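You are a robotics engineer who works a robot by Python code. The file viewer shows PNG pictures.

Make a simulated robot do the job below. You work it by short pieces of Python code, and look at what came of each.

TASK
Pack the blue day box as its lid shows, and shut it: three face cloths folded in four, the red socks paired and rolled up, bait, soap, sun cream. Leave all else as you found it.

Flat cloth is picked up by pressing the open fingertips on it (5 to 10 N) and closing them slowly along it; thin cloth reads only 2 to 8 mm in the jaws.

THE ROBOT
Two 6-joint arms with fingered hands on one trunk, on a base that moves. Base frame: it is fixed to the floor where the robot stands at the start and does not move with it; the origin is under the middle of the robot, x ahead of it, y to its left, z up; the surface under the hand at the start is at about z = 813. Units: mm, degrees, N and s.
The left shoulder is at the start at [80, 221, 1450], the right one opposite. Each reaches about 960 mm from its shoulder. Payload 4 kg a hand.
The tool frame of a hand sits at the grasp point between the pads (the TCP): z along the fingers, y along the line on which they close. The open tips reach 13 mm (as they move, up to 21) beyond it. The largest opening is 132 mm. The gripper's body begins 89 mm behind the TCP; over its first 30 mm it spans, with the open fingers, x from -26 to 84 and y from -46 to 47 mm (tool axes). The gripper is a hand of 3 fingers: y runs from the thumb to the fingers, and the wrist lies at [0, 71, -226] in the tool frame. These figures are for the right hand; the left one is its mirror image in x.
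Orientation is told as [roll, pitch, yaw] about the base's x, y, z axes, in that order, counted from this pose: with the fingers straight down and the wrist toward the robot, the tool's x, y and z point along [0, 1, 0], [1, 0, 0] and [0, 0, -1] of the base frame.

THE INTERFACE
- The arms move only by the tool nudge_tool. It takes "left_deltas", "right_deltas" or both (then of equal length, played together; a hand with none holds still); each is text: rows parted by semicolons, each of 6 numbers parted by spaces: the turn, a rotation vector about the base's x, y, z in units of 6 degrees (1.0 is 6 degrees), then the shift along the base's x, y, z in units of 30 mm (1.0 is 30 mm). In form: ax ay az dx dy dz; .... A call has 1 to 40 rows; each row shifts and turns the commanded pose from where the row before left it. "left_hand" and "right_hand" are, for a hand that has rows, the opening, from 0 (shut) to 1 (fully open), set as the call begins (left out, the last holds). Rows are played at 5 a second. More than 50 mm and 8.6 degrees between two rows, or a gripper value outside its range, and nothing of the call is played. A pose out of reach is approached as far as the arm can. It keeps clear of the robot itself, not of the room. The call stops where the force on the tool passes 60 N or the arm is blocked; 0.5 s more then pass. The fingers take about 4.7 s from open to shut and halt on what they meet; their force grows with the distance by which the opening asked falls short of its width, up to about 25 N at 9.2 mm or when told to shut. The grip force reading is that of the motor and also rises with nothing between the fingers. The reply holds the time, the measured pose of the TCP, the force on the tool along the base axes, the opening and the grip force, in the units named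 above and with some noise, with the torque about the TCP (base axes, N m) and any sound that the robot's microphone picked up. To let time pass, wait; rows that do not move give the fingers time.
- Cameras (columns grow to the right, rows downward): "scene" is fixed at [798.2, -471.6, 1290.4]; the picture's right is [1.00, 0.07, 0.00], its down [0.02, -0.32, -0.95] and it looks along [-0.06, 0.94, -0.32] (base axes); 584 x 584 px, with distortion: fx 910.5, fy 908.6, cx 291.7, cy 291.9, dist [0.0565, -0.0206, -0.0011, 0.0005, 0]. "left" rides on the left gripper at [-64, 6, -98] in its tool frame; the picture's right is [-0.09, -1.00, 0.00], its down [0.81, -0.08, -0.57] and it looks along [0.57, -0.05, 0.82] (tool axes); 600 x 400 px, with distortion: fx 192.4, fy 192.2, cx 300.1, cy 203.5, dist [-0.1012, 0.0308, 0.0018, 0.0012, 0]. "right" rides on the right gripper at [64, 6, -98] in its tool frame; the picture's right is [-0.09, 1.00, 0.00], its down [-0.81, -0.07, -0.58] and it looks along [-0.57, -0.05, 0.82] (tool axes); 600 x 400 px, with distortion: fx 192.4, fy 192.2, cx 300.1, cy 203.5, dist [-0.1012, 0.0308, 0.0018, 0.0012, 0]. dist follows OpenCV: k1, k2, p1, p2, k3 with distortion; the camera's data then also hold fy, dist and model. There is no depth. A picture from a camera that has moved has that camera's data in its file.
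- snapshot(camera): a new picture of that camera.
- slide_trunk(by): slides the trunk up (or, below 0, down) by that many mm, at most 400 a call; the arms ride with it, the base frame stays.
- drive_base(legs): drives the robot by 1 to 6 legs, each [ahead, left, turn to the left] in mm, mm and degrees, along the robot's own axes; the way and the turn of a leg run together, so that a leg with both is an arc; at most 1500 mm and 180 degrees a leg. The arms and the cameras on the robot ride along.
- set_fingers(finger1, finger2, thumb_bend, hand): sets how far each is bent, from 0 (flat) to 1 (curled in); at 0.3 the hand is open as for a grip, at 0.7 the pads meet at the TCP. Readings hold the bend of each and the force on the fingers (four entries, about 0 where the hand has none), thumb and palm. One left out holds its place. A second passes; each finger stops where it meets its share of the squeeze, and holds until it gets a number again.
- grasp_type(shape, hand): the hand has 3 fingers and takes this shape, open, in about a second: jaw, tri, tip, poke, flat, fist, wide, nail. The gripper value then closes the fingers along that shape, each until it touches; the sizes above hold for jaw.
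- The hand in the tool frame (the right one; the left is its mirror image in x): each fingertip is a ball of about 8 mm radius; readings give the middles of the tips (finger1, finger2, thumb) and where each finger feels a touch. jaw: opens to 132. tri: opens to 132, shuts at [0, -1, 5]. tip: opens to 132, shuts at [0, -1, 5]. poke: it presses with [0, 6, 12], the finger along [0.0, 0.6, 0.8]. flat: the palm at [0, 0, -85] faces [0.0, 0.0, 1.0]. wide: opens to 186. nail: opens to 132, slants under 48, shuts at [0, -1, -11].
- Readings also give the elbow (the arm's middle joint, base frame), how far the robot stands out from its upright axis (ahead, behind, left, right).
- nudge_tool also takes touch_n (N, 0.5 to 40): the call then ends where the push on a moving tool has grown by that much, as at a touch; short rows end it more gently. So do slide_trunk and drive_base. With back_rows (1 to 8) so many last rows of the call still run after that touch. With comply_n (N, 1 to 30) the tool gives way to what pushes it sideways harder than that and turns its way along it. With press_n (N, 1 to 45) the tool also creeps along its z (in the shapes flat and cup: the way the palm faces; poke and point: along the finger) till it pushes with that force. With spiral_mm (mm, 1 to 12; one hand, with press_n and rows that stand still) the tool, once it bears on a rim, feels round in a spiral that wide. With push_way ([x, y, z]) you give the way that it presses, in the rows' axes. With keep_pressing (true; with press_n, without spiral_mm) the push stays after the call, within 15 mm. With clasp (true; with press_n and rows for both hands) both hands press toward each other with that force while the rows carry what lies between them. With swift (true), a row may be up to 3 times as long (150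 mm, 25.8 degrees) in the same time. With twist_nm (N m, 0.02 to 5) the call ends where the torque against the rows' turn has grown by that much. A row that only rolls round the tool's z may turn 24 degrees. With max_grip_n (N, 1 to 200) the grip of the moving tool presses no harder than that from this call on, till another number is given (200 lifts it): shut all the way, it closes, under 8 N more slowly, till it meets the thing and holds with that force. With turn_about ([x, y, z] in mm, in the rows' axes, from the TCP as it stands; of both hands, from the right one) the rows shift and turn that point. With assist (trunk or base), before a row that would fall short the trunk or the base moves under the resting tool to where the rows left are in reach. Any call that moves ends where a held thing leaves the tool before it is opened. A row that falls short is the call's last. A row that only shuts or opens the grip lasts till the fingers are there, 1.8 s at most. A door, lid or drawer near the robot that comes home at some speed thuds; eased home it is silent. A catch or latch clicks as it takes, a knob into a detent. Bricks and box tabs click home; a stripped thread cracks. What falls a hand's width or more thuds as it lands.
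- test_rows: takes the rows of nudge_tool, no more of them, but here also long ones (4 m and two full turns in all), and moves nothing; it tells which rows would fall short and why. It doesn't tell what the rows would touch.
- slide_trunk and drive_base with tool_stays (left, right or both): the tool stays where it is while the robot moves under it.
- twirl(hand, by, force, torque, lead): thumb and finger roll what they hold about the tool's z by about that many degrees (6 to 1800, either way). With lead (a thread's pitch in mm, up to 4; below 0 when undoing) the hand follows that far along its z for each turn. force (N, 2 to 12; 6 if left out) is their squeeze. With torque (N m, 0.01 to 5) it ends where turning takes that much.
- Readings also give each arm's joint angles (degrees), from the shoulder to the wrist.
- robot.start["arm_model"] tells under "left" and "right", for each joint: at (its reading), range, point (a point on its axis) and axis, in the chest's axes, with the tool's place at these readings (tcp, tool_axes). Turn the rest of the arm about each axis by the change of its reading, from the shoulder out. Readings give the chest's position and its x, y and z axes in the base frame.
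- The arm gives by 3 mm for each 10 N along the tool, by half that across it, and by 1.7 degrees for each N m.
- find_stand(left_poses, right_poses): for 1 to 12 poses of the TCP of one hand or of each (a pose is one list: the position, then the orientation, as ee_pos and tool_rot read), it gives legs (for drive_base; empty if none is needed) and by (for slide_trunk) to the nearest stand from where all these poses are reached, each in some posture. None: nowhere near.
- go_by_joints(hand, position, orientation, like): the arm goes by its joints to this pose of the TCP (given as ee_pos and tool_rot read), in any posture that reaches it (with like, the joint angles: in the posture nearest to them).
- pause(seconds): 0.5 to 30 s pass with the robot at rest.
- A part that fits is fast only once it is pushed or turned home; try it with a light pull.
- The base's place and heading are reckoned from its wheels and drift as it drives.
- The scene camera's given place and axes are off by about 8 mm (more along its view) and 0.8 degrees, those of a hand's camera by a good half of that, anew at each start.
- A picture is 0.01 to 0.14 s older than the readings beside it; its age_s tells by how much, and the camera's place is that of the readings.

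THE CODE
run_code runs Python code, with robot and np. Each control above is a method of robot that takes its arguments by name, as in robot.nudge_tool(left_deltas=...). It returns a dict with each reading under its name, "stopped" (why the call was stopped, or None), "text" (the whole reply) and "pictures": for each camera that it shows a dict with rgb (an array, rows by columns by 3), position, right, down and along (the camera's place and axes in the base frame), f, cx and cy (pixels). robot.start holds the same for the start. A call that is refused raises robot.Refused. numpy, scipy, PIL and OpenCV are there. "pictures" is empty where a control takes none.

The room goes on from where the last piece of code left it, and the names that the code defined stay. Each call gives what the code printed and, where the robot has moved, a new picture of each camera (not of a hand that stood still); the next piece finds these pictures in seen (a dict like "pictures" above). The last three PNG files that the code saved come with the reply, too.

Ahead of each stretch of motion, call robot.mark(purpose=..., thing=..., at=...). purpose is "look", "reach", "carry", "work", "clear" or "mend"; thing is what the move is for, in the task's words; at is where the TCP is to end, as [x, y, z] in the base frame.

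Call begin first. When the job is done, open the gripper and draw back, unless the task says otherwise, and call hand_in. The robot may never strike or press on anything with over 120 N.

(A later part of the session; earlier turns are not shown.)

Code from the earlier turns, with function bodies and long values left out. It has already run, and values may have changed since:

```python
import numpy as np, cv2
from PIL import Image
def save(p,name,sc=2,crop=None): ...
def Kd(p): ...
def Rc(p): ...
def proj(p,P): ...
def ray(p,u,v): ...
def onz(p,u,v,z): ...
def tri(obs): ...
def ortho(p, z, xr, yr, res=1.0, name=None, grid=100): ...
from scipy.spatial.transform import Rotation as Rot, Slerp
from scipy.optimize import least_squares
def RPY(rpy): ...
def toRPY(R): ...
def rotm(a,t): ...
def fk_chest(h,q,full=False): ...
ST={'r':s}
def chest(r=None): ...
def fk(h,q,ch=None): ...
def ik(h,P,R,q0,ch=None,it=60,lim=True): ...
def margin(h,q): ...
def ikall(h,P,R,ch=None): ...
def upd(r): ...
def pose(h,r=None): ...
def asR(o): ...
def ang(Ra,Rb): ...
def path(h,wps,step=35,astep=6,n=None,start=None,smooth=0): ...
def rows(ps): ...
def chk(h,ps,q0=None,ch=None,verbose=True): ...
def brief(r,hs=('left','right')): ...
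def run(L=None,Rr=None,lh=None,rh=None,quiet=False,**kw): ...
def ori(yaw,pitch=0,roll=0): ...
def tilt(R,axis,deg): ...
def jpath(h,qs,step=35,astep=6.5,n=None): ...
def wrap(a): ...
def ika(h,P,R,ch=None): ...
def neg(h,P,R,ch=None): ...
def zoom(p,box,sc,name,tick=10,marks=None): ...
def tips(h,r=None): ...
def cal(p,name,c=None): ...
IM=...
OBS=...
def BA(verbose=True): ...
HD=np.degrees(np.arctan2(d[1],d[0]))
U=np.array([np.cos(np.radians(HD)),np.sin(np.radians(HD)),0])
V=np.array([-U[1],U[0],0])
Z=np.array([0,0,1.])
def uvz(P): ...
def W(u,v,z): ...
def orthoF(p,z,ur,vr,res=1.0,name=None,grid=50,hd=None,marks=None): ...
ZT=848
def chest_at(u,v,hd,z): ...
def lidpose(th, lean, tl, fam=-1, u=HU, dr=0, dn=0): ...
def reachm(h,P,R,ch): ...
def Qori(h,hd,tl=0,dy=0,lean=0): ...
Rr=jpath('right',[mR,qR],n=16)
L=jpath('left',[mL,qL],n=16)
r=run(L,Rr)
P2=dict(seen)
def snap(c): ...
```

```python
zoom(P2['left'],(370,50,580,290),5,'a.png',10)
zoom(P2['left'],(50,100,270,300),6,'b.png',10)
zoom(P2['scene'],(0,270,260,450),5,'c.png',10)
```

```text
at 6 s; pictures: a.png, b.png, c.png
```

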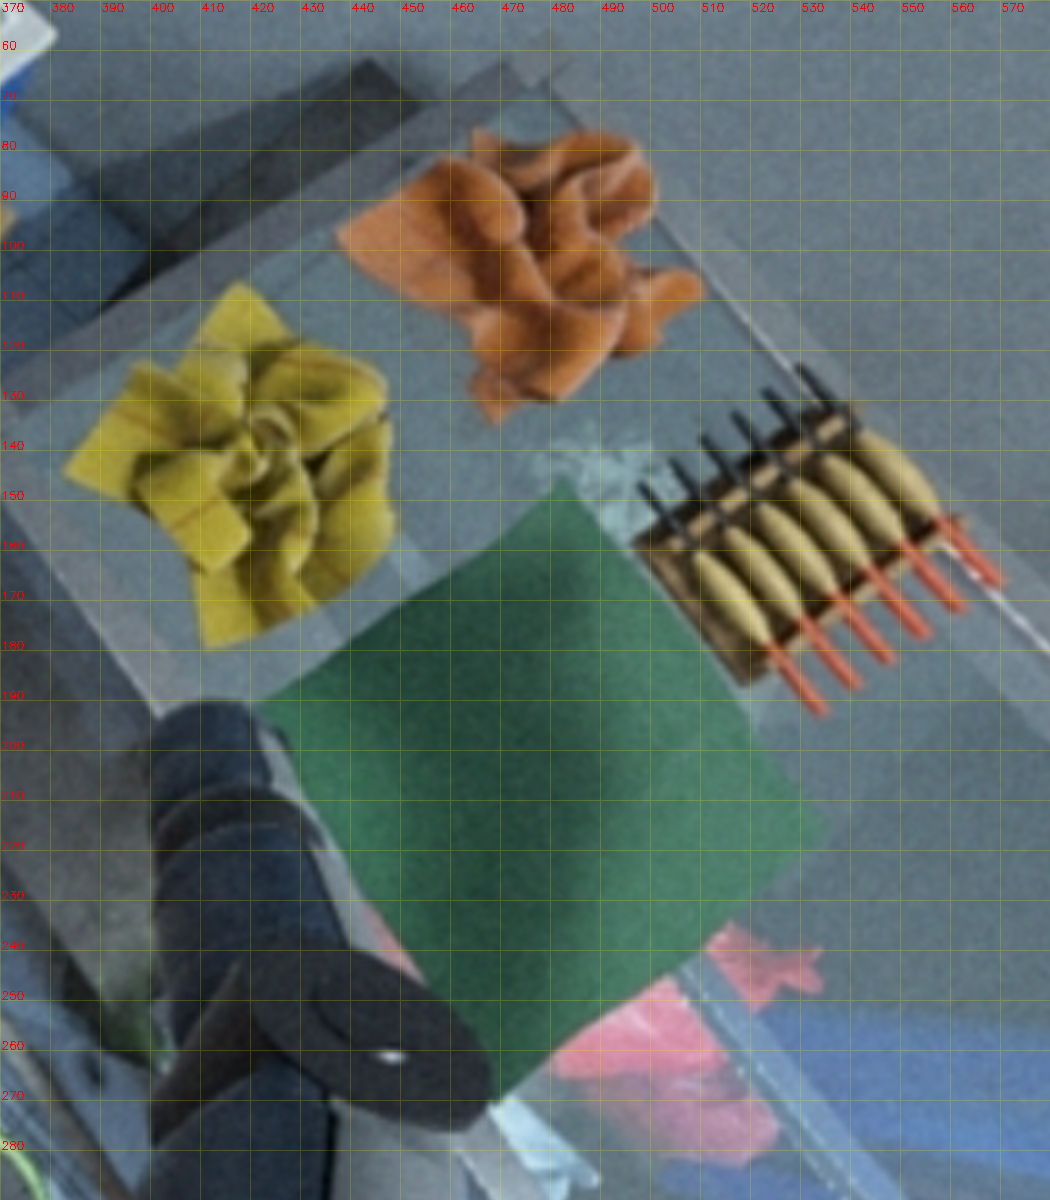

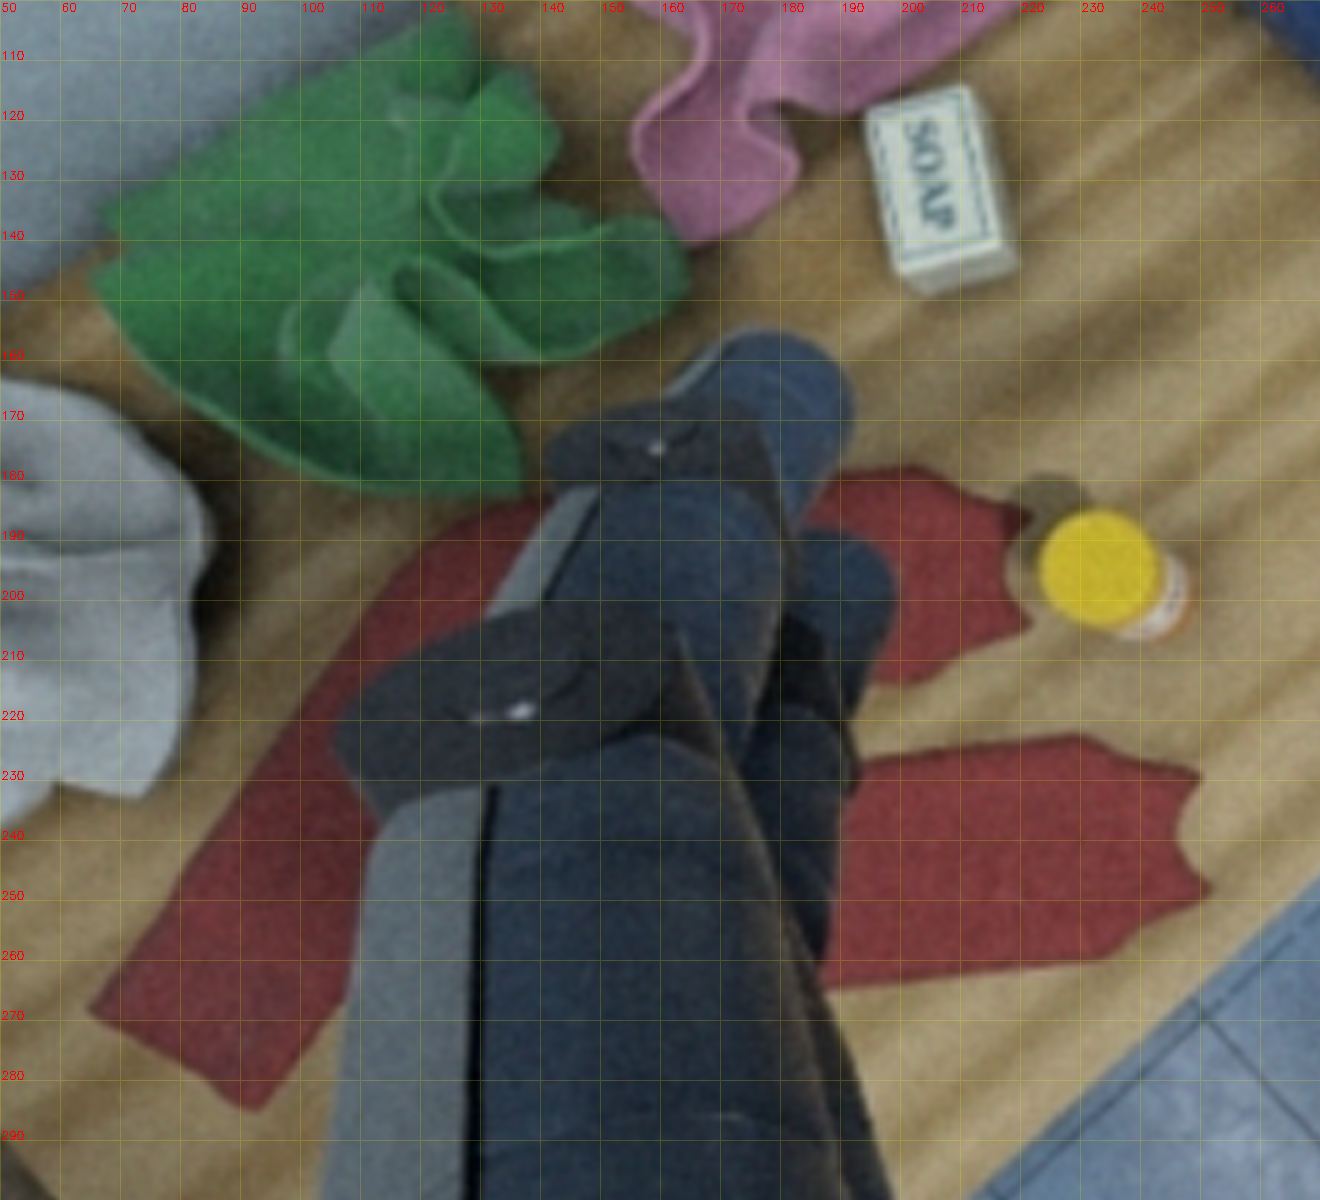

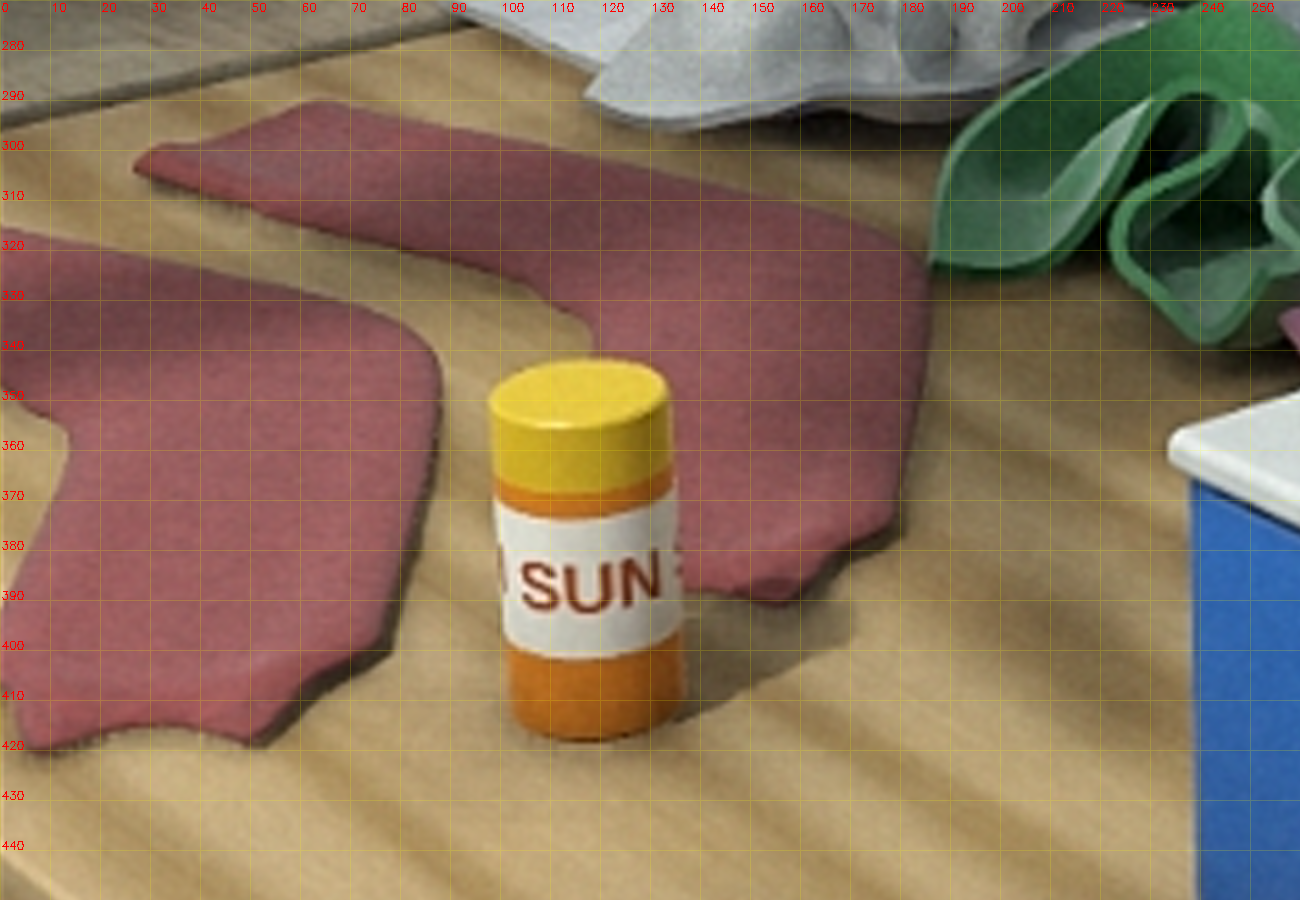

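```python
IM['l2']=(P2['left'],'left');IM['r2']=(P2['right'],'right')
for n,uv in dict(A=(318.6,92.6),B=(370.5,53.5),C=(298.2,73),D=(351,34.8),E=(295,70.2),F=(348.3,32.6),G=(248.5,26.3),hn=(259.3,59.3),hf=(228.3,29),tj=(339,123)).items():OBS[n]['l2']=uv
for n,uv in dict(A=(61,152),B=(107.4,97.7),C=(40.8,136.8),D=(89.2,84.3),E=(38,135),F=(86.5,82.5),H=(33.6,45.6),tj=(141,161)).items():OBS[n]['r2']=uv
OBS.update({'y1':dict(r2=(193.6,165.5),l2=(382.5,144.5),r0=(335.3,56.2),r1=(325.3,61.6)),
'y2':dict(r2=(228,114.8),l2=(417.5,106.3),r0=(427.1,141),r1=(392.9,121.6)),
'y3':dict(r2=(224.5,193),l2=(411.3,179.8),r0=(269.3,134.5),r1=(278.6,116.3)),
'g1':dict(r2=(231,205.5),r0=(245.8,148.4),r1=(261.6,126.8)),
'g2':dict(r2=(304.6,133.4),l2=(483,145.5),r0=(352.3,245.4),r1=(342.1,208.6)),
'g3':dict(r2=(376.5,198.3),l2=(537,215.5),r0=(270.1,290.6),r1=(275.1,252.8)),
'o1':dict(r2=(246,98),l2=(437.3,97.3)),
's1a':dict(l2=(250.3,229.2),s=(51,418)),'s1b':dict(l2=(252,248),s=(8,419.5)),
's2c':dict(l2=(92.5,285),s=(27,304)),'s2d':dict(l2=(64.7,268.3),s=(62,290)),'s2a':dict(l2=(222,186),s=(156,390)),
'sun':dict(l2=(233.2,194.7),s=(115.5,348.5)),'bait':dict(l2=(335.5,147.5),r2=(124.5,187),s=(206,483.5),l0=(428.5,147.5)),
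'so1':dict(l2=(194,118.3),r2=(5.3,188.7)),'so2':dict(l2=(211.3,114),r2=(24,181.7)),'so3':dict(l2=(216.7,140),r2=(32.3,205.3)),'so4':dict(l2=(199,145.3),r2=(14,211.3))})
PT,ZL,cams=BA()
for n in PT:print(n,PT[n],uvz(PT[n]),[np.round(proj(cams[k],PT[n])[0]-uv,1).tolist() for k,uv in OBS[n].items()])
```

```text
{'scene': [-7.54, -1.17, -9.51, 0.42, -0.8, -0.35], 'left': [1.57, 0.6, 0.88, 0.12, -0.27, -0.05], 'right': [0.11, 0.61, -5.76, -0.29, 0.16, 0.05]} zlid 973.7697518719992 rms 0.5768580707541624
A [733.5 257.  973.9] [ 691.3 -355.3  973.9] [[-0.0, -0.1], [0.1, -0.0], [0.1, 0.0], [-0.2, 0.2], [-0.1, 0.1]]
B [845.  151.4 973.7] [ 691.4 -508.8  973.7] [[0.0, -0.0], [0.1, 0.0], [0.0, 0.1], [0.1, -0.3], [-0.2, 0.1]]
C [774.7 300.  973.8] [ 750.8 -355.6  973.8] [[-0.3, -0.1], [-0.3, -0.1], [-0.3, 0.2], [-0.3, -0.1], [0.1, 0.2]]
D [885.9 194.2 973.8] [ 750.6 -509.   973.8] [[0.1, -0.3], [0.3, 0.1], [0.3, -0.2], [-0.1, 0.2], [-0.2, 0.2]]
E [780.4 305.9 973.8] [ 759.  -355.6  973.8] [[-0.2, 0.0], [0.2, 0.3], [-0.0, 0.3], [0.1, 0.1], [-0.0, -0.1]]
F [891.8 200.3 973.7] [ 759.1 -509.1  973.7] [[-0.0, -0.0], [-0.1, -0.1], [-0.1, 0.1], [-0.1, -0.2], [-0.1, 0.0]]
G [881.  411.4 973.6] [ 904.8 -356.   973.6] [[-0.2, 0.1], [0.0, 0.1], [-0.1, 0.1], [0.0, -0.2]]
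H [991.8 305.6 973.6] [ 904.3 -509.2  973.6] [[-0.0, -0.1], [0.0, -0.3], [0.1, 0.1]]
I [987.9 523.8 973.8] [1059.9 -356.2  973.8] [[-0.1, 0.0], [-0.0, 0.0]]
hn [800.4 378.6 973.7] [ 825.5 -320.1  973.7] [[0.6, 0.2], [0.1, 0.1], [0.3, -0.1], [0.4, -0.3]]
hf [869.5 452.1 973.8] [ 926.4 -319.6  973.8] [[0.6, -0.2], [0.4, -0.4], [0.2, -0.5], [-0.0, -0.1]]
tj [745.9 188.  848.1] [ 649.7 -411.8  848.1] [[-0.6, -0.4], [-0.7, -0.0], [-0.6, -0.2], [-1.1, 0.9], [0.5, -0.1]]
y1 [718.4  49.7 813.4] [ 530.5 -487.   813.4] [[0.1, -0.1], [0.1, 0.2], [0.2, -0.0], [-0.4, -0.1]]
y2 [855.3 -63.4 813.7] [ 542.6 -664.1  813.7] [[-0.1, 0.2], [0.0, 0.4], [-0.1, 0.2], [0.5, -0.1]]
y3 [624.3 -35.9 811.7] [ 403.6 -477.6  811.7] [[-0.0, -0.2], [-0.1, 0.1], [-0.1, -0.1], [0.1, 0.1]]
g1 [586.5 -52.  813.3] [ 365.9 -461.3  813.3] [[-0.0, -0.0], [0.1, 0.0], [-0.1, -0.0]]
g2 [ 756.1 -277.   814. ] [ 319.4 -739.2  814. ] [[0.0, 0.0], [0.0, -0.1], [-0.0, -0.0], [-0.0, -0.1]]
g3 [ 550.6 -436.2  813.8] [  62.5 -699.7  813.8] [[-0.1, -0.4], [-0.2, 0.6], [0.0, 0.2], [0.1, 0.2]]
o1 [ 892.1 -124.7  822.4] [ 523.5 -733.   822.4] [[0.1, 0.3], [0.0, -0.3]]
s1a [461.7 383.4 853.6] [595.9 -71.1 853.6] [[-0.1, -0.3], [-0.1, 0.0]]
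s1b [418.2 375.1 854.3] [559.9 -45.3 854.3] [[0.1, 0.2], [0.1, -0.0]]
s2c [307.3 735.5 856.2] [745.1 283.2 856.2] [[-0.0, -0.1], [-0.0, 0.0]]
s2d [339.  799.8 857.5] [813.5 304.5 857.5] [[0.2, 1.1], [0.6, -0.1]]
s2a [558.4 460.6 854.6] [718.5 -88.1 854.6] [[-0.1, -0.4], [-0.2, 0.1]]
sun [529.2 409.5 925.8] [ 661.3 -102.1  925.8] [[-0.1, -0.4], [-0.2, 0.1]]
bait [663.  196.8 891.7] [ 599.  -345.5  891.7] [[2.2, -1.0], [-0.2, -0.2], [-0.2, 0.5], [-0.0, 0.6]]
so1 [715.1 544.1 875.4] [ 886.9 -144.3  875.4] [[0.0, 0.2], [-0.0, -0.2]]
so2 [729.5 503.8 874.3] [ 867.6 -182.5  874.3] [[0.0, 0.2], [-0.0, -0.2]]
so3 [661.5 480.  874.7] [ 803.5 -149.6  874.7] [[-0.0, 0.7], [-0.1, -0.8]]
so4 [648.  520.5 875.4] [ 823.6 -111.9  875.4] [[-0.0, -0.4], [0.1, 0.4]]
at 6 s; pictures: none, as the robot has not moved
```

```python
robot.mark(purpose="reach",thing="lid handle of the blue day box",at=list(W(770,-320,1190).round()))
r=upd(robot.drive_base(legs=[[110,30,50]]));brief(r);print(r['robot x, y, heading'],r['chest position'],r['stands out'])
```

```text
t 9.3 stopped: None
left pos [175.9, 635.4, 1189.7] rot [-41.9, -0.2, 140.2] F [0.4, 1.6, 3.5] gap 132.0 grip 0.1 q [28.3, -7.8, 0.0, 130.8, 55.3, -100.9, 68.3]
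right pos [613.6, 313.7, 1190.8] rot [42.0, -0.2, -43.5] F [-1.2, -0.6, 0.0] gap 132.0 grip 0.0 q [17.7, -6.7, 0.0, 130.0, 48.2, -91.4, 75.8]
[87.7, 71.6, 50.6] [86.4, 73.6, 1580.2] [540.0, 290.0, 420.0, 380.0]
at 9 s; pictures: scene, right, left
```

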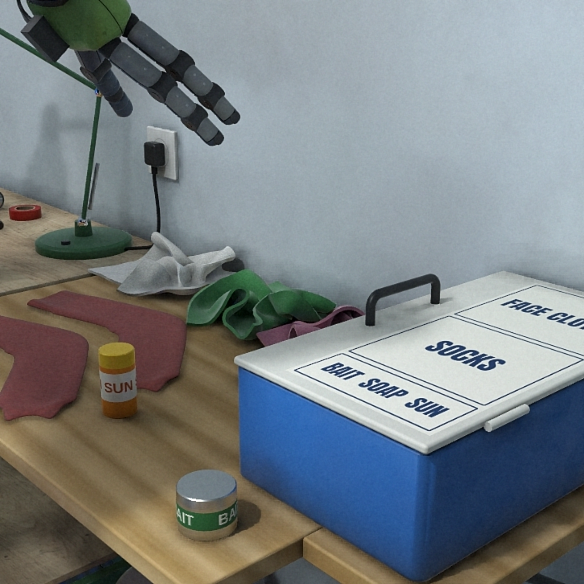

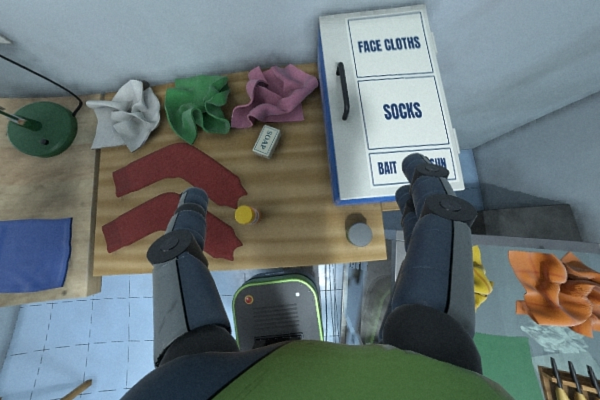

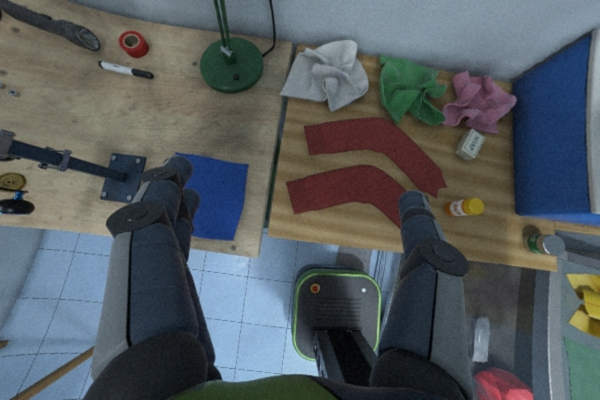

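```python
P3=dict(seen);RD3=ST['r']
save(P3['left'],'a.png',2.5)
l3=cal(P3['left'],'left');r3=cal(P3['right'],'right')
orthoF(l3,ZT,(400,1150),(-300,1200),1.0,'b.png')
orthoF(r3,ZT,(400,1150),(-650,800),1.0,'c.png')
print(proj(r3,[PT[k] for k in 'ACEGI']))
```

```text
[[375.4 185.7]
 [371.3 153.9]
 [370.7 149.7]
 [360.5  80.9]
 [350.8  19.2]]
at 9 s; pictures: a.png, b.png, c.png
```

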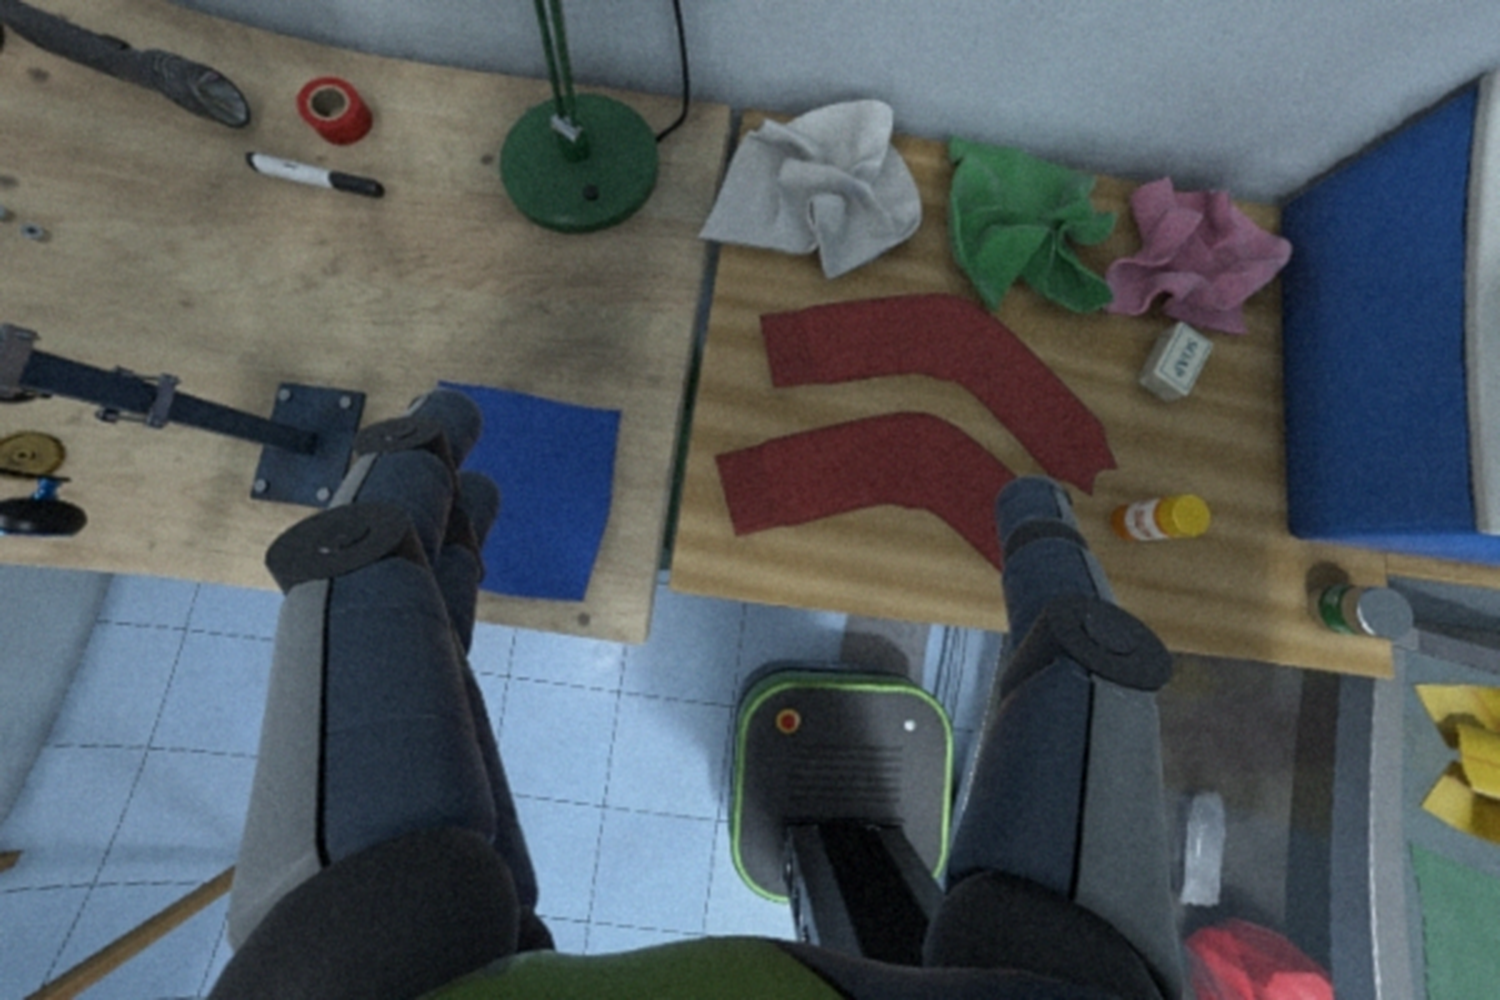

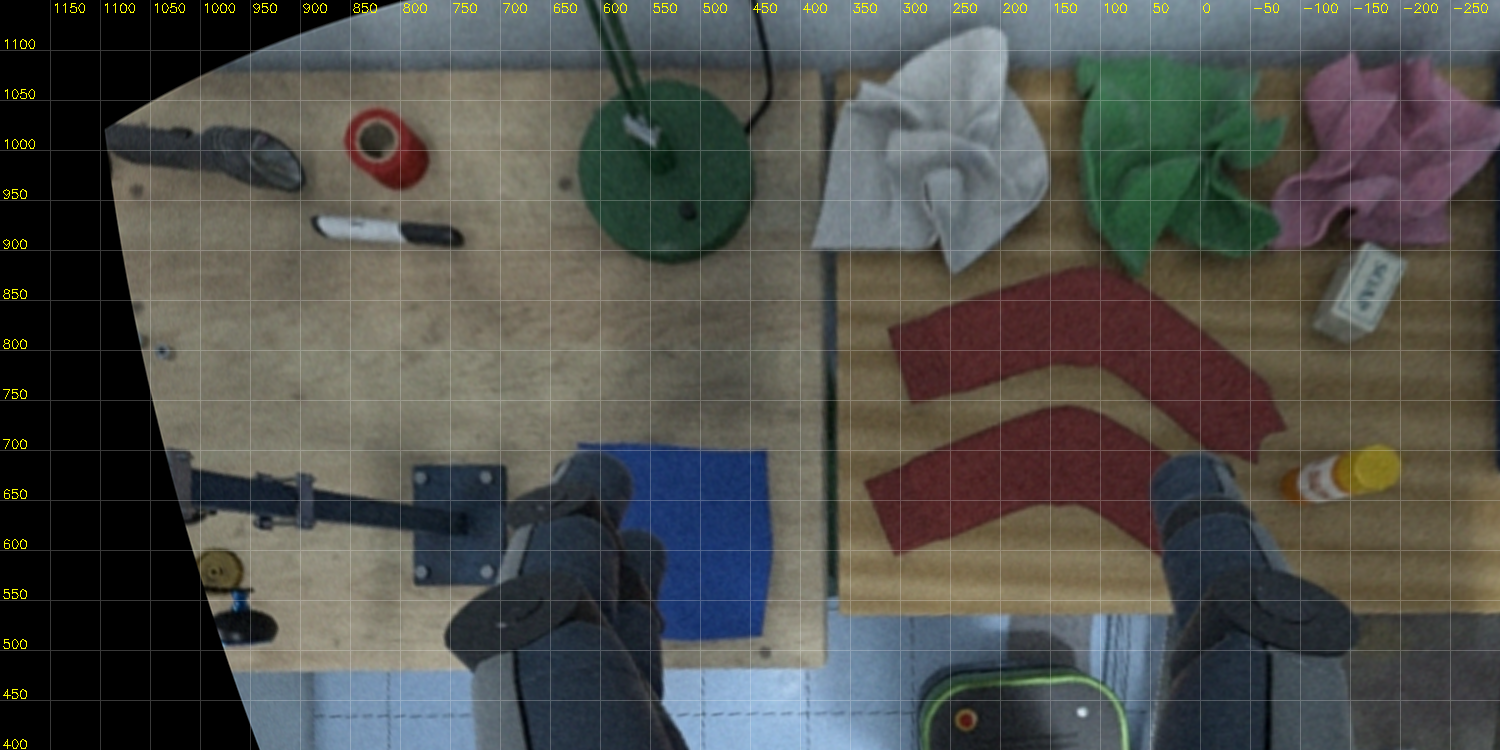

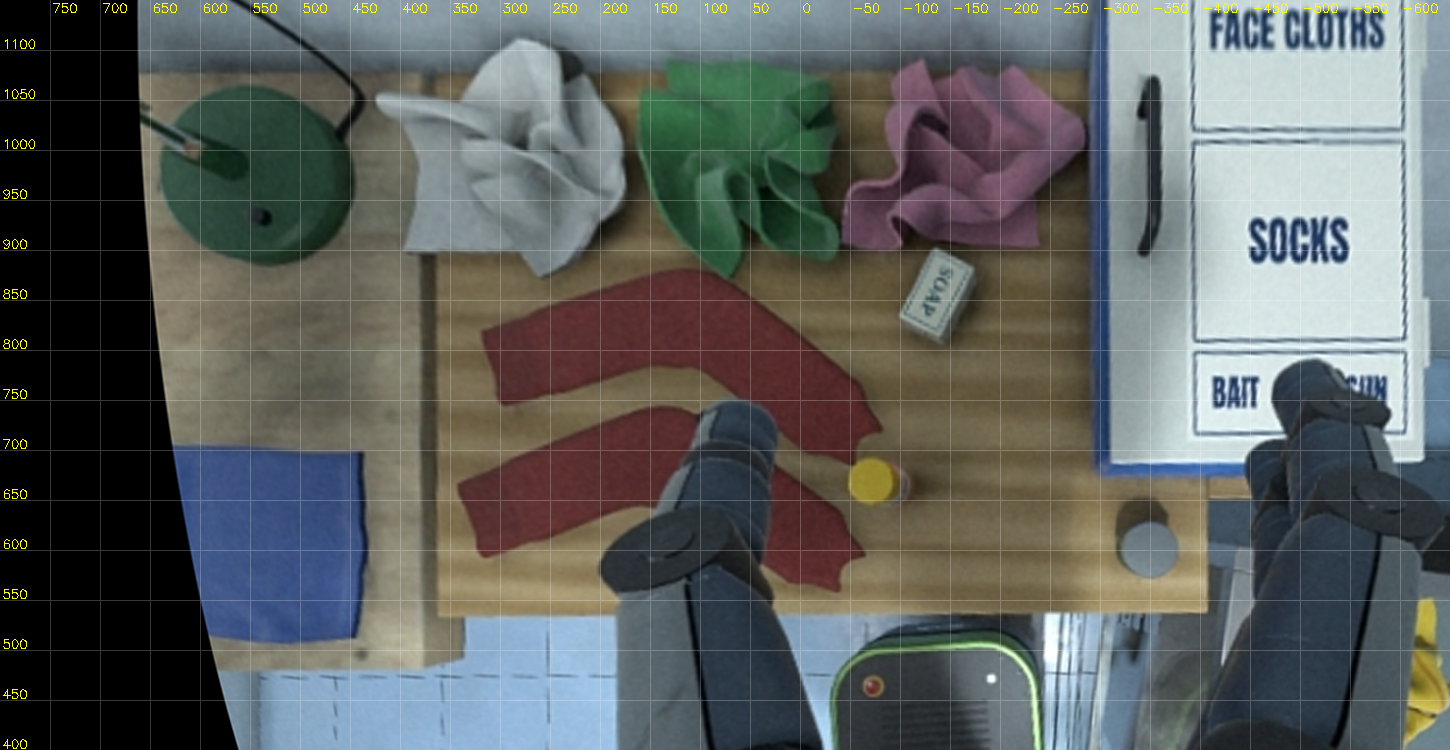

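```python
def legto(u,v,hd,r=None):
    x,y,h=(r or ST['r'])['robot x, y, heading'];d=W(u,v,0)[:2]-[x,y]
    d=rotm(Z,-h)[:2,:2]@d;th=np.radians(wrap(hd-h))
    if abs(th)>1e-3:
        A=np.array([[np.sin(th),-(1-np.cos(th))],[1-np.cos(th),np.sin(th)]])/th;d=np.linalg.solve(A,d)
    return [round(float(d[0]),1),round(float(d[1]),1),round(float(np.degrees(th)),1)]
lg=legto(245,-100,50.6);print(lg)
robot.mark(purpose="reach",thing="lid handle of the blue day box",at=list(W(775,-320,1090).round()))
r=upd(robot.drive_base(legs=[lg]));brief(r);print(r['robot x, y, heading'])
P4={c:robot.snapshot(camera=c)['pictures'][c] for c in('left','right')};RD4=r
if not r['stopped']:
    r=upd(robot.slide_trunk(by=-110));brief(r);print(r['chest position'])
print(uvz(pose('right')[0]),uvz(pose('left')[0]))
```

```text
[126.3, -94.9, 0.0]
t 11.7 stopped: None
left pos [326.8, 671.7, 1189.8] rot [-41.9, -0.1, 140.3] F [0.5, 1.3, 3.2] gap 132.0 grip 0.0 q [28.3, -7.8, 0.0, 130.8, 55.3, -100.9, 68.3]
right pos [765.1, 350.9, 1191.3] rot [42.1, -0.3, -43.4] F [-0.5, -0.5, -0.4] gap 132.0 grip 0.1 q [17.7, -6.7, 0.0, 129.9, 48.2, -91.4, 75.8]
[238.0, 109.3, 50.4]
t 13.5 stopped: None
left pos [327.9, 671.9, 1080.1] rot [-41.9, -0.2, 140.3] F [1.1, 1.4, 3.7] gap 132.0 grip 0.1 q [28.3, -7.7, 0.0, 131.0, 55.4, -101.1, 68.4]
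right pos [766.0, 351.0, 1081.4] rot [42.0, -0.2, -43.4] F [-0.9, -0.9, 0.4] gap 132.0 grip 0.2 q [17.7, -6.7, 0.0, 130.2, 48.2, -91.6, 76.0]
[239.7, 110.5, 1469.8]
[ 781.8 -314.2 1081.4] [ 713.1  224.5 1080.1]
at 14 s; pictures: scene, right, left
```

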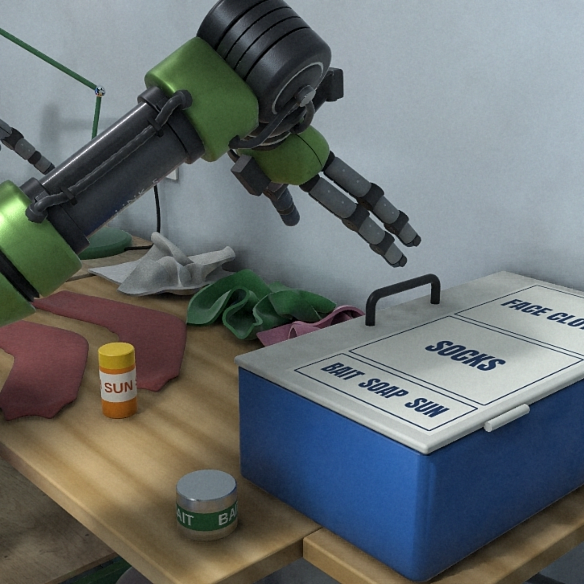

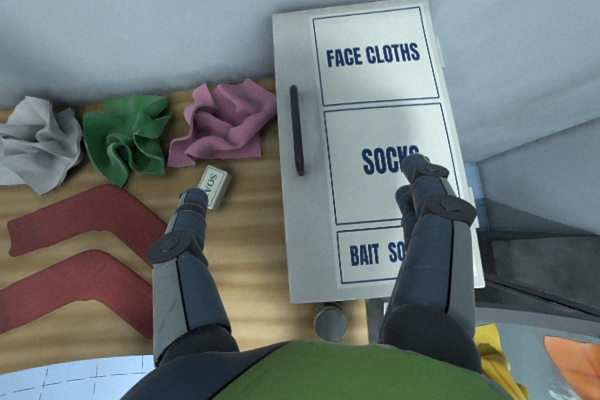

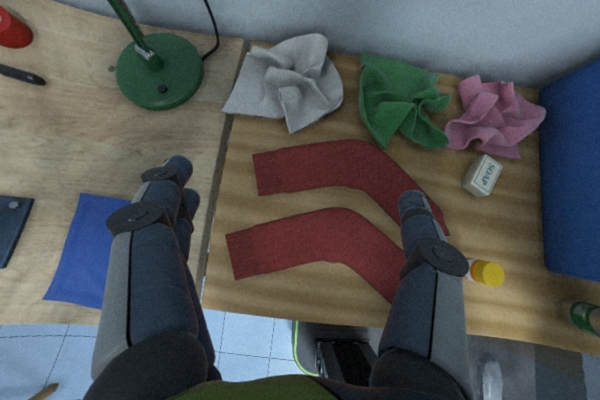

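```python
P5=dict(seen);RD5=ST['r']
r5=cal(P5['right'],'right')
mk=proj(r5,[PT[k] for k in list('ABCDEFGHI')+['hn','hf']]+[W(u,-320,1004) for u in(840,875,910)])
zoom(r5,(260,0,500,310),4,'a.png',10,mk);print(mk)
orthoF(r5,ZL,(640,1110),(-560,-270),0.4,'b.png',20)
```

```text
[[345.6 284.3]
 [475.2 273. ]
 [341.4 232.5]
 [467.8 222.5]
 [340.9 225.5]
 [466.7 215.4]
 [329.6 111.8]
 [445.7 105. ]
 [319.   18.3]
 [306.5 173. ]
 [300.4  99.7]
 [304.7 152.5]
 [302.4 123. ]
 [300.3  95.6]]
at 14 s; pictures: a.png, b.png
```

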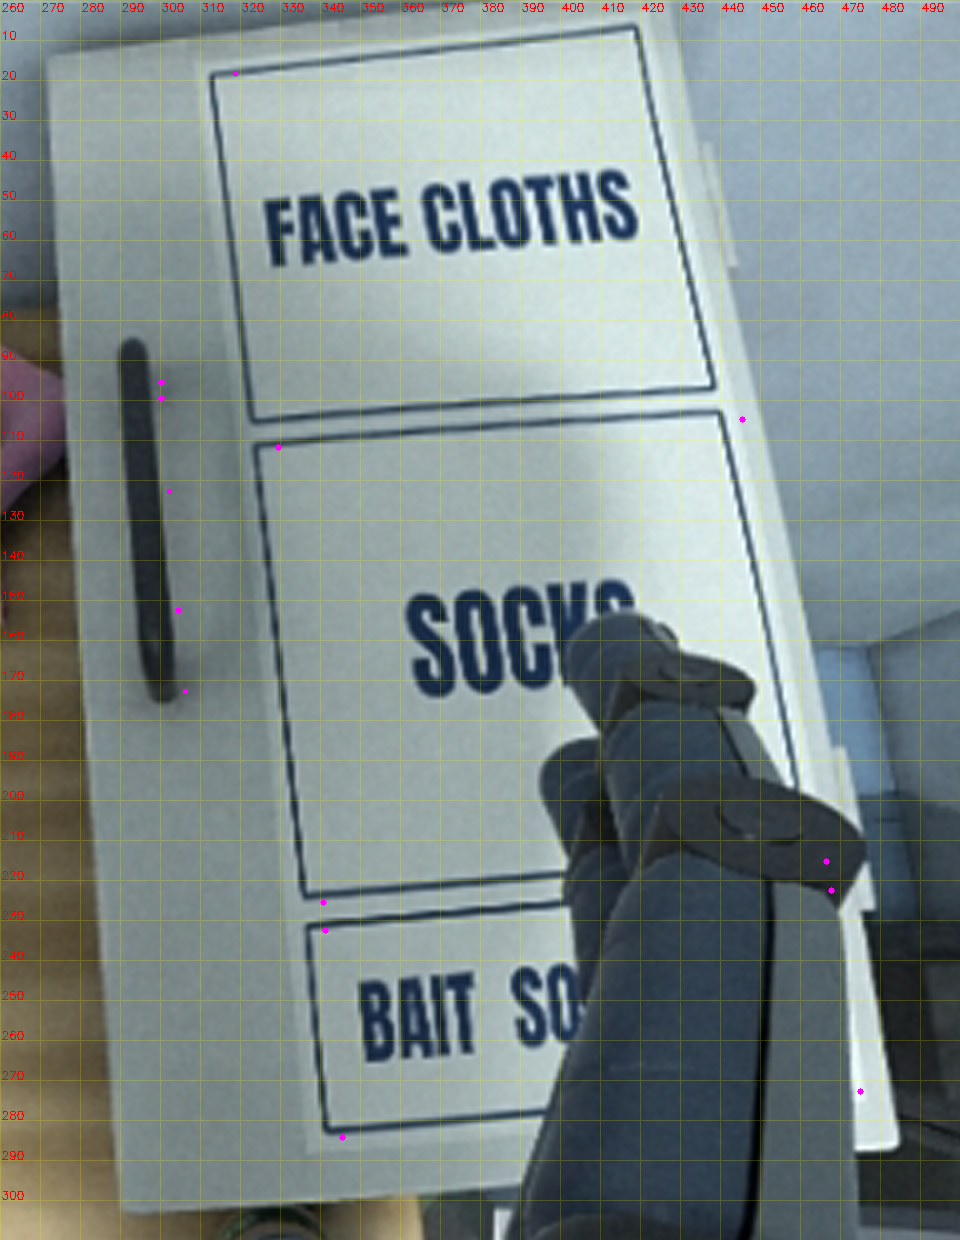

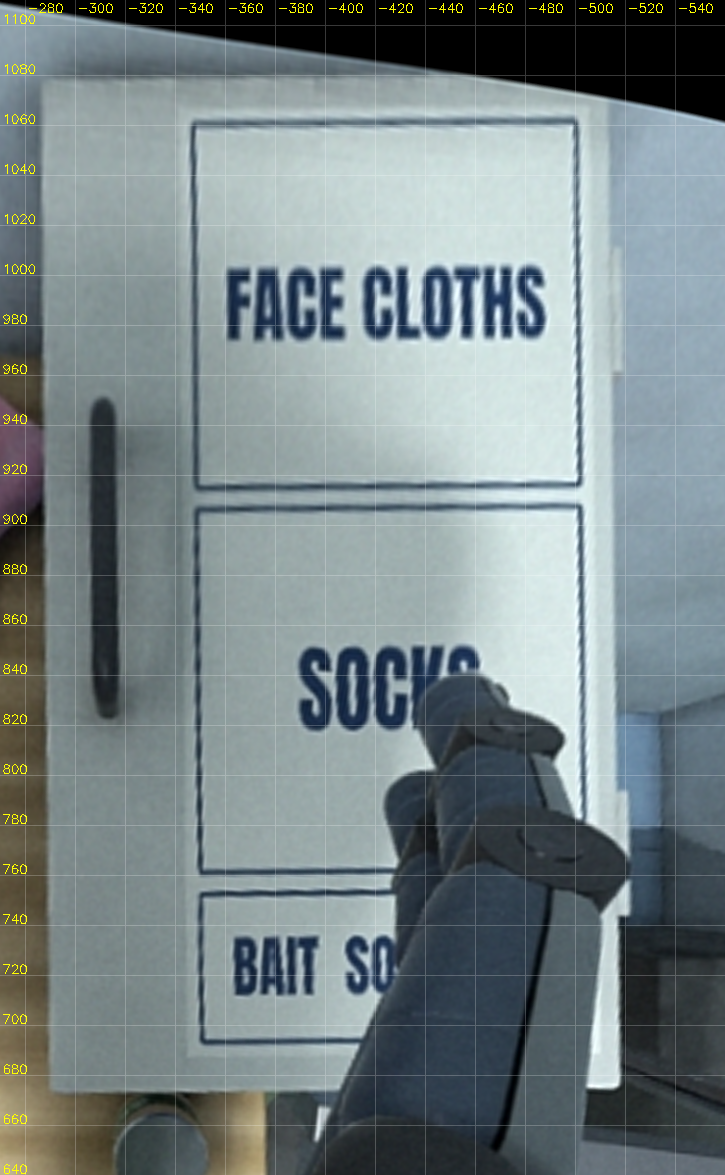

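```python
mk=proj(r5,tips('right'));print(mk)
zoom(r5,(160,140,460,230),5,'a.png',10,mk)
l5=cal(P5['left'],'left');mk=proj(l5,tips('left'));print(mk)
zoom(l5,(150,140,450,230),5,'b.png',10,mk)
mk=proj(cams['s'],tips('right'));print(mk)
zoom(P5['scene'],(260,190,450,290),6,'c.png',10,mk)
```

```text
[[414.5 164.5]
 [405.6 196.4]
 [192.3 199.8]]
[[175.3 165.7]
 [185.4 198.3]
 [412.6 203. ]]
[[405.5 234.3]
 [391.1 255.9]
 [286.4 215.2]]
at 14 s; pictures: a.png, b.png, c.png
```

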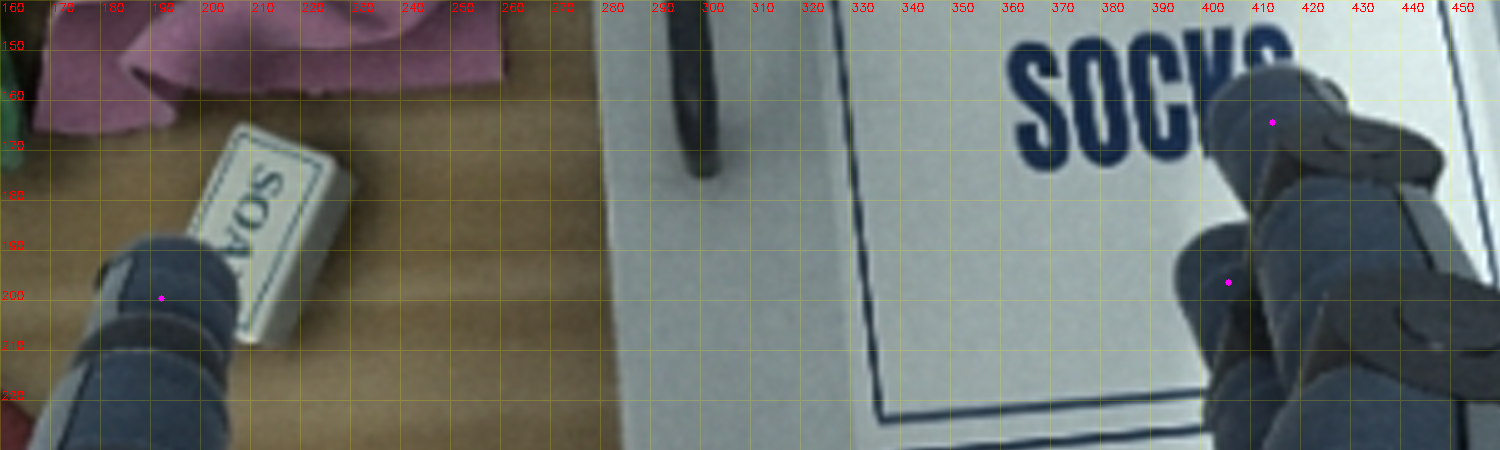

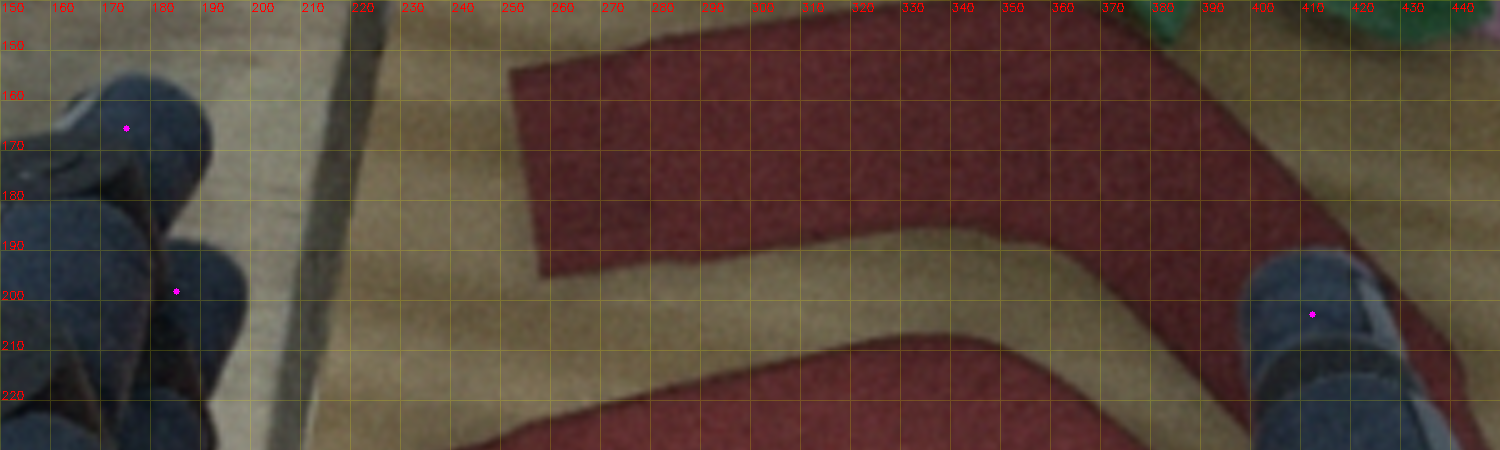

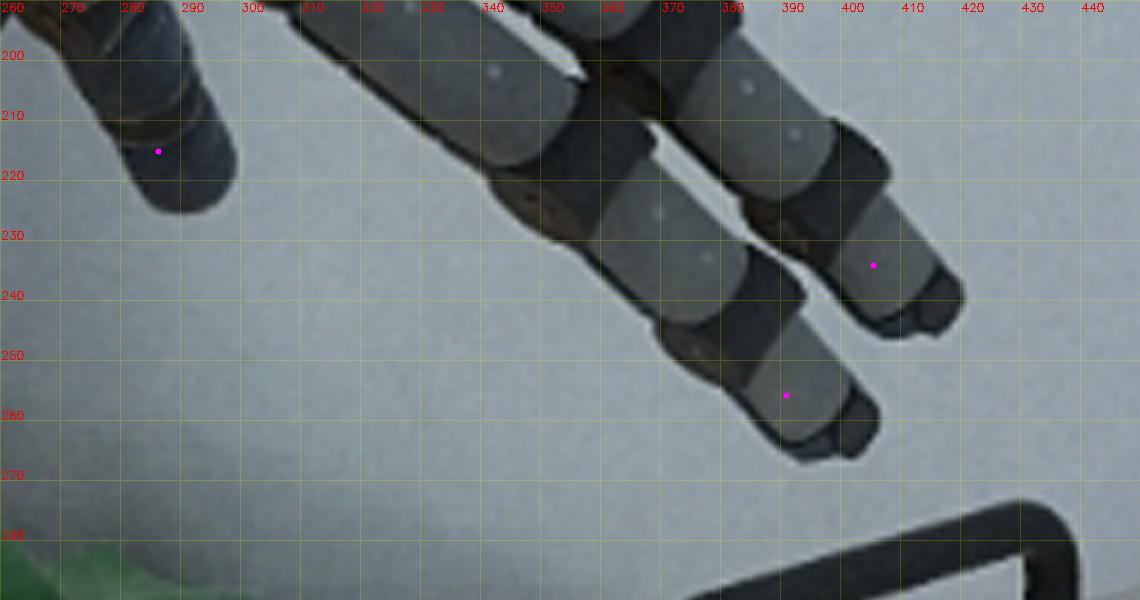

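```python
HD0=HD;U0=U.copy();V0=V.copy();O=np.zeros(3);DTH=0.
PTU={k:np.array([p@U0,p@V0,p[2]]) for k,p in PT.items()}
def setframe(dth,o):
    global HD,U,V,O,DTH
    DTH=dth;HD=HD0+dth;U=rotm(Z,dth)@U0;V=rotm(Z,dth)@V0;O=np.array([o[0],o[1],0.])
def W(u,v,z): return O+u*U+v*V+z*Z
def uvz(P): P=np.asarray(P,float)-O;return np.stack([P@U,P@V,P[...,2]],-1)
def scam(p):
    q=cal(p,'scene');Rz=rotm(Z,DTH);q['position']=Rz@q['position']+O
    for k in('right','down','along'):q[k]=Rz@q[k]
    return q
def snap(c):
    p=robot.snapshot(camera=c)['pictures'][c];return scam(p) if c=='scene' else cal(p,c)
def reloc(obs):
    """obs: [(calibrated cam, uvz point, pixel)]"""
    def f(x):
        setframe(x[0],x[1:]);return np.concatenate([proj(c,W(*p))[0]-uv for c,p,uv in obs])
    o=least_squares(f,[DTH,O[0],O[1]]);f(o.x);print('drift',o.x.round(2).tolist(),'res',o.fun.round(1))
def orthoF(p,z,ur,vr,res=1.0,name=None,grid=50,marks=None):
    xs=np.arange(ur[1],ur[0],-res); ys=np.arange(vr[1],vr[0],-res)
    X,Y=np.meshgrid(xs,ys,indexing='ij')
    Pw=O+X.reshape(-1,1)*U+Y.reshape(-1,1)*V+z*Z
    uv=np.nan_to_num(proj(p,Pw),nan=-10).clip(-50,5000).astype(np.float32)
    im=np.ascontiguousarray(cv2.remap(p['rgb'],uv[:,0].reshape(X.shape),uv[:,1].reshape(X.shape),cv2.INTER_CUBIC))
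    if grid:
        ov=im.copy()
        for x in np.arange(np.ceil(ur[0]/grid)*grid,ur[1],grid):
            r=int(round((ur[1]-x)/res)); cv2.line(ov,(0,r),(im.shape[1],r),(255,255,255),1)
            for o in(im,ov):cv2.putText(o,str(int(x)),(2,r-2),0,0.42,(255,255,0),1)
        for y in np.arange(np.ceil(vr[0]/grid)*grid,vr[1],grid):
            c=int(round((vr[1]-y)/res)); cv2.line(ov,(c,0),(c,im.shape[0]),(255,255,255),1)
            for o in(im,ov):cv2.putText(o,str(int(y)),(c+2,12),0,0.42,(255,255,0),1)
        im=cv2.addWeighted(im,0.8,ov,0.2,0)
    if marks is not None:
        for m in marks:cv2.circle(im,(int((vr[1]-m[1])/res),int((ur[1]-m[0])/res)),3,(255,0,255),-1)
    if name: Image.fromarray(im).save(name)
    return im
reloc([(r5,PTU[k],uv) for k,uv in dict(A=(341.6,283),C=(336.8,231.4),E=(336.2,224.2),G=(323.7,111.3),H=(440,102.7),I=(312.8,18.4)).items()])
for z in(1000,1004,1008):print(uvz(onz(r5,296,125,z)),uvz(onz(scam(P5['scene']),403,286,z)))
S5=scam(P5['scene'])
print('hinge',tri([(S5,527,408),(r5,469.5,187.5)])[0:2],uvz(tri([(S5,527,408),(r5,469.5,187.5)])[0]))
for z in(964,966,968,970):print(uvz(onz(S5,487.8,426,z)))
```

```text
drift [0.72, 1.21, -4.89] res [-0.   0.   0.1  0.   0.   0.2  0.2 -0.2 -0.2  0.1 -0.1 -0.3]
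[ 874.3 -319.3 1000. ] [ 882.3 -312.1 1000. ]
[ 872.1 -319.4 1004. ] [ 872.9 -320.2 1004. ]
[ 869.8 -319.6 1008. ] [ 863.6 -328.2 1008. ]
hinge (array([926. , 215.6, 968.4]), [0.2, 0.2]) [ 789.8 -529.2  968.4]
[ 747.1 -522.6  964. ]
[ 743.8 -524.9  966. ]
[ 740.5 -527.2  968. ]
[ 737.1 -529.6  970. ]
at 14 s; pictures: none, as the robot has not moved
```

```python
HV,HZ=-527.5,968.
def lidpose(th,lean,tl=42,u=862,dr=0,dn=0):
    Rl=rotm(U,th);P=W(u,HV,HZ)+Rl@((207.5+dr)*V+(36+dn)*Z)
    return P,rotm(U,lean)@rotm(-V,tl)@ori(HD-90)
def ease(h,P,R,n,start=None):
    a=start or pose(h);sl=Slerp([0,1],Rot.from_matrix([a[1],asR(R)]));P=np.asarray(P,float)
    return [(a[0]+(P-a[0])*t,sl(t).as_matrix()) for t in 1-(1-np.linspace(0,1,n+1))**1.7]
def still(h,n): return [pose(h)]*(n+1)
G=lidpose(0,0)
robot.mark(purpose="reach",thing="lid handle of the blue day box",at=list(G[0].round()))
r=run(Rr=ease('right',*G,14),rh=0.25)
print(uvz(pose('right')[0]),uvz(tips('right')))
```

```text
t 17.4 stopped: None
right pos [822.3, 411.7, 1002.7] rot [41.9, -0.2, -42.9] F [-1.1, -1.4, 0.5] gap 32.8 grip 0.0 q [14.8, 1.3, 0.0, 107.8, 47.7, -80.3, 66.8]
[ 863.4 -319.9 1002.7] [[ 875.7 -342.9 1006.9]
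 [ 857.1 -344.2  990.6]
 [ 865.8 -294.7  999.7]]
at 17 s; pictures: scene, right
```

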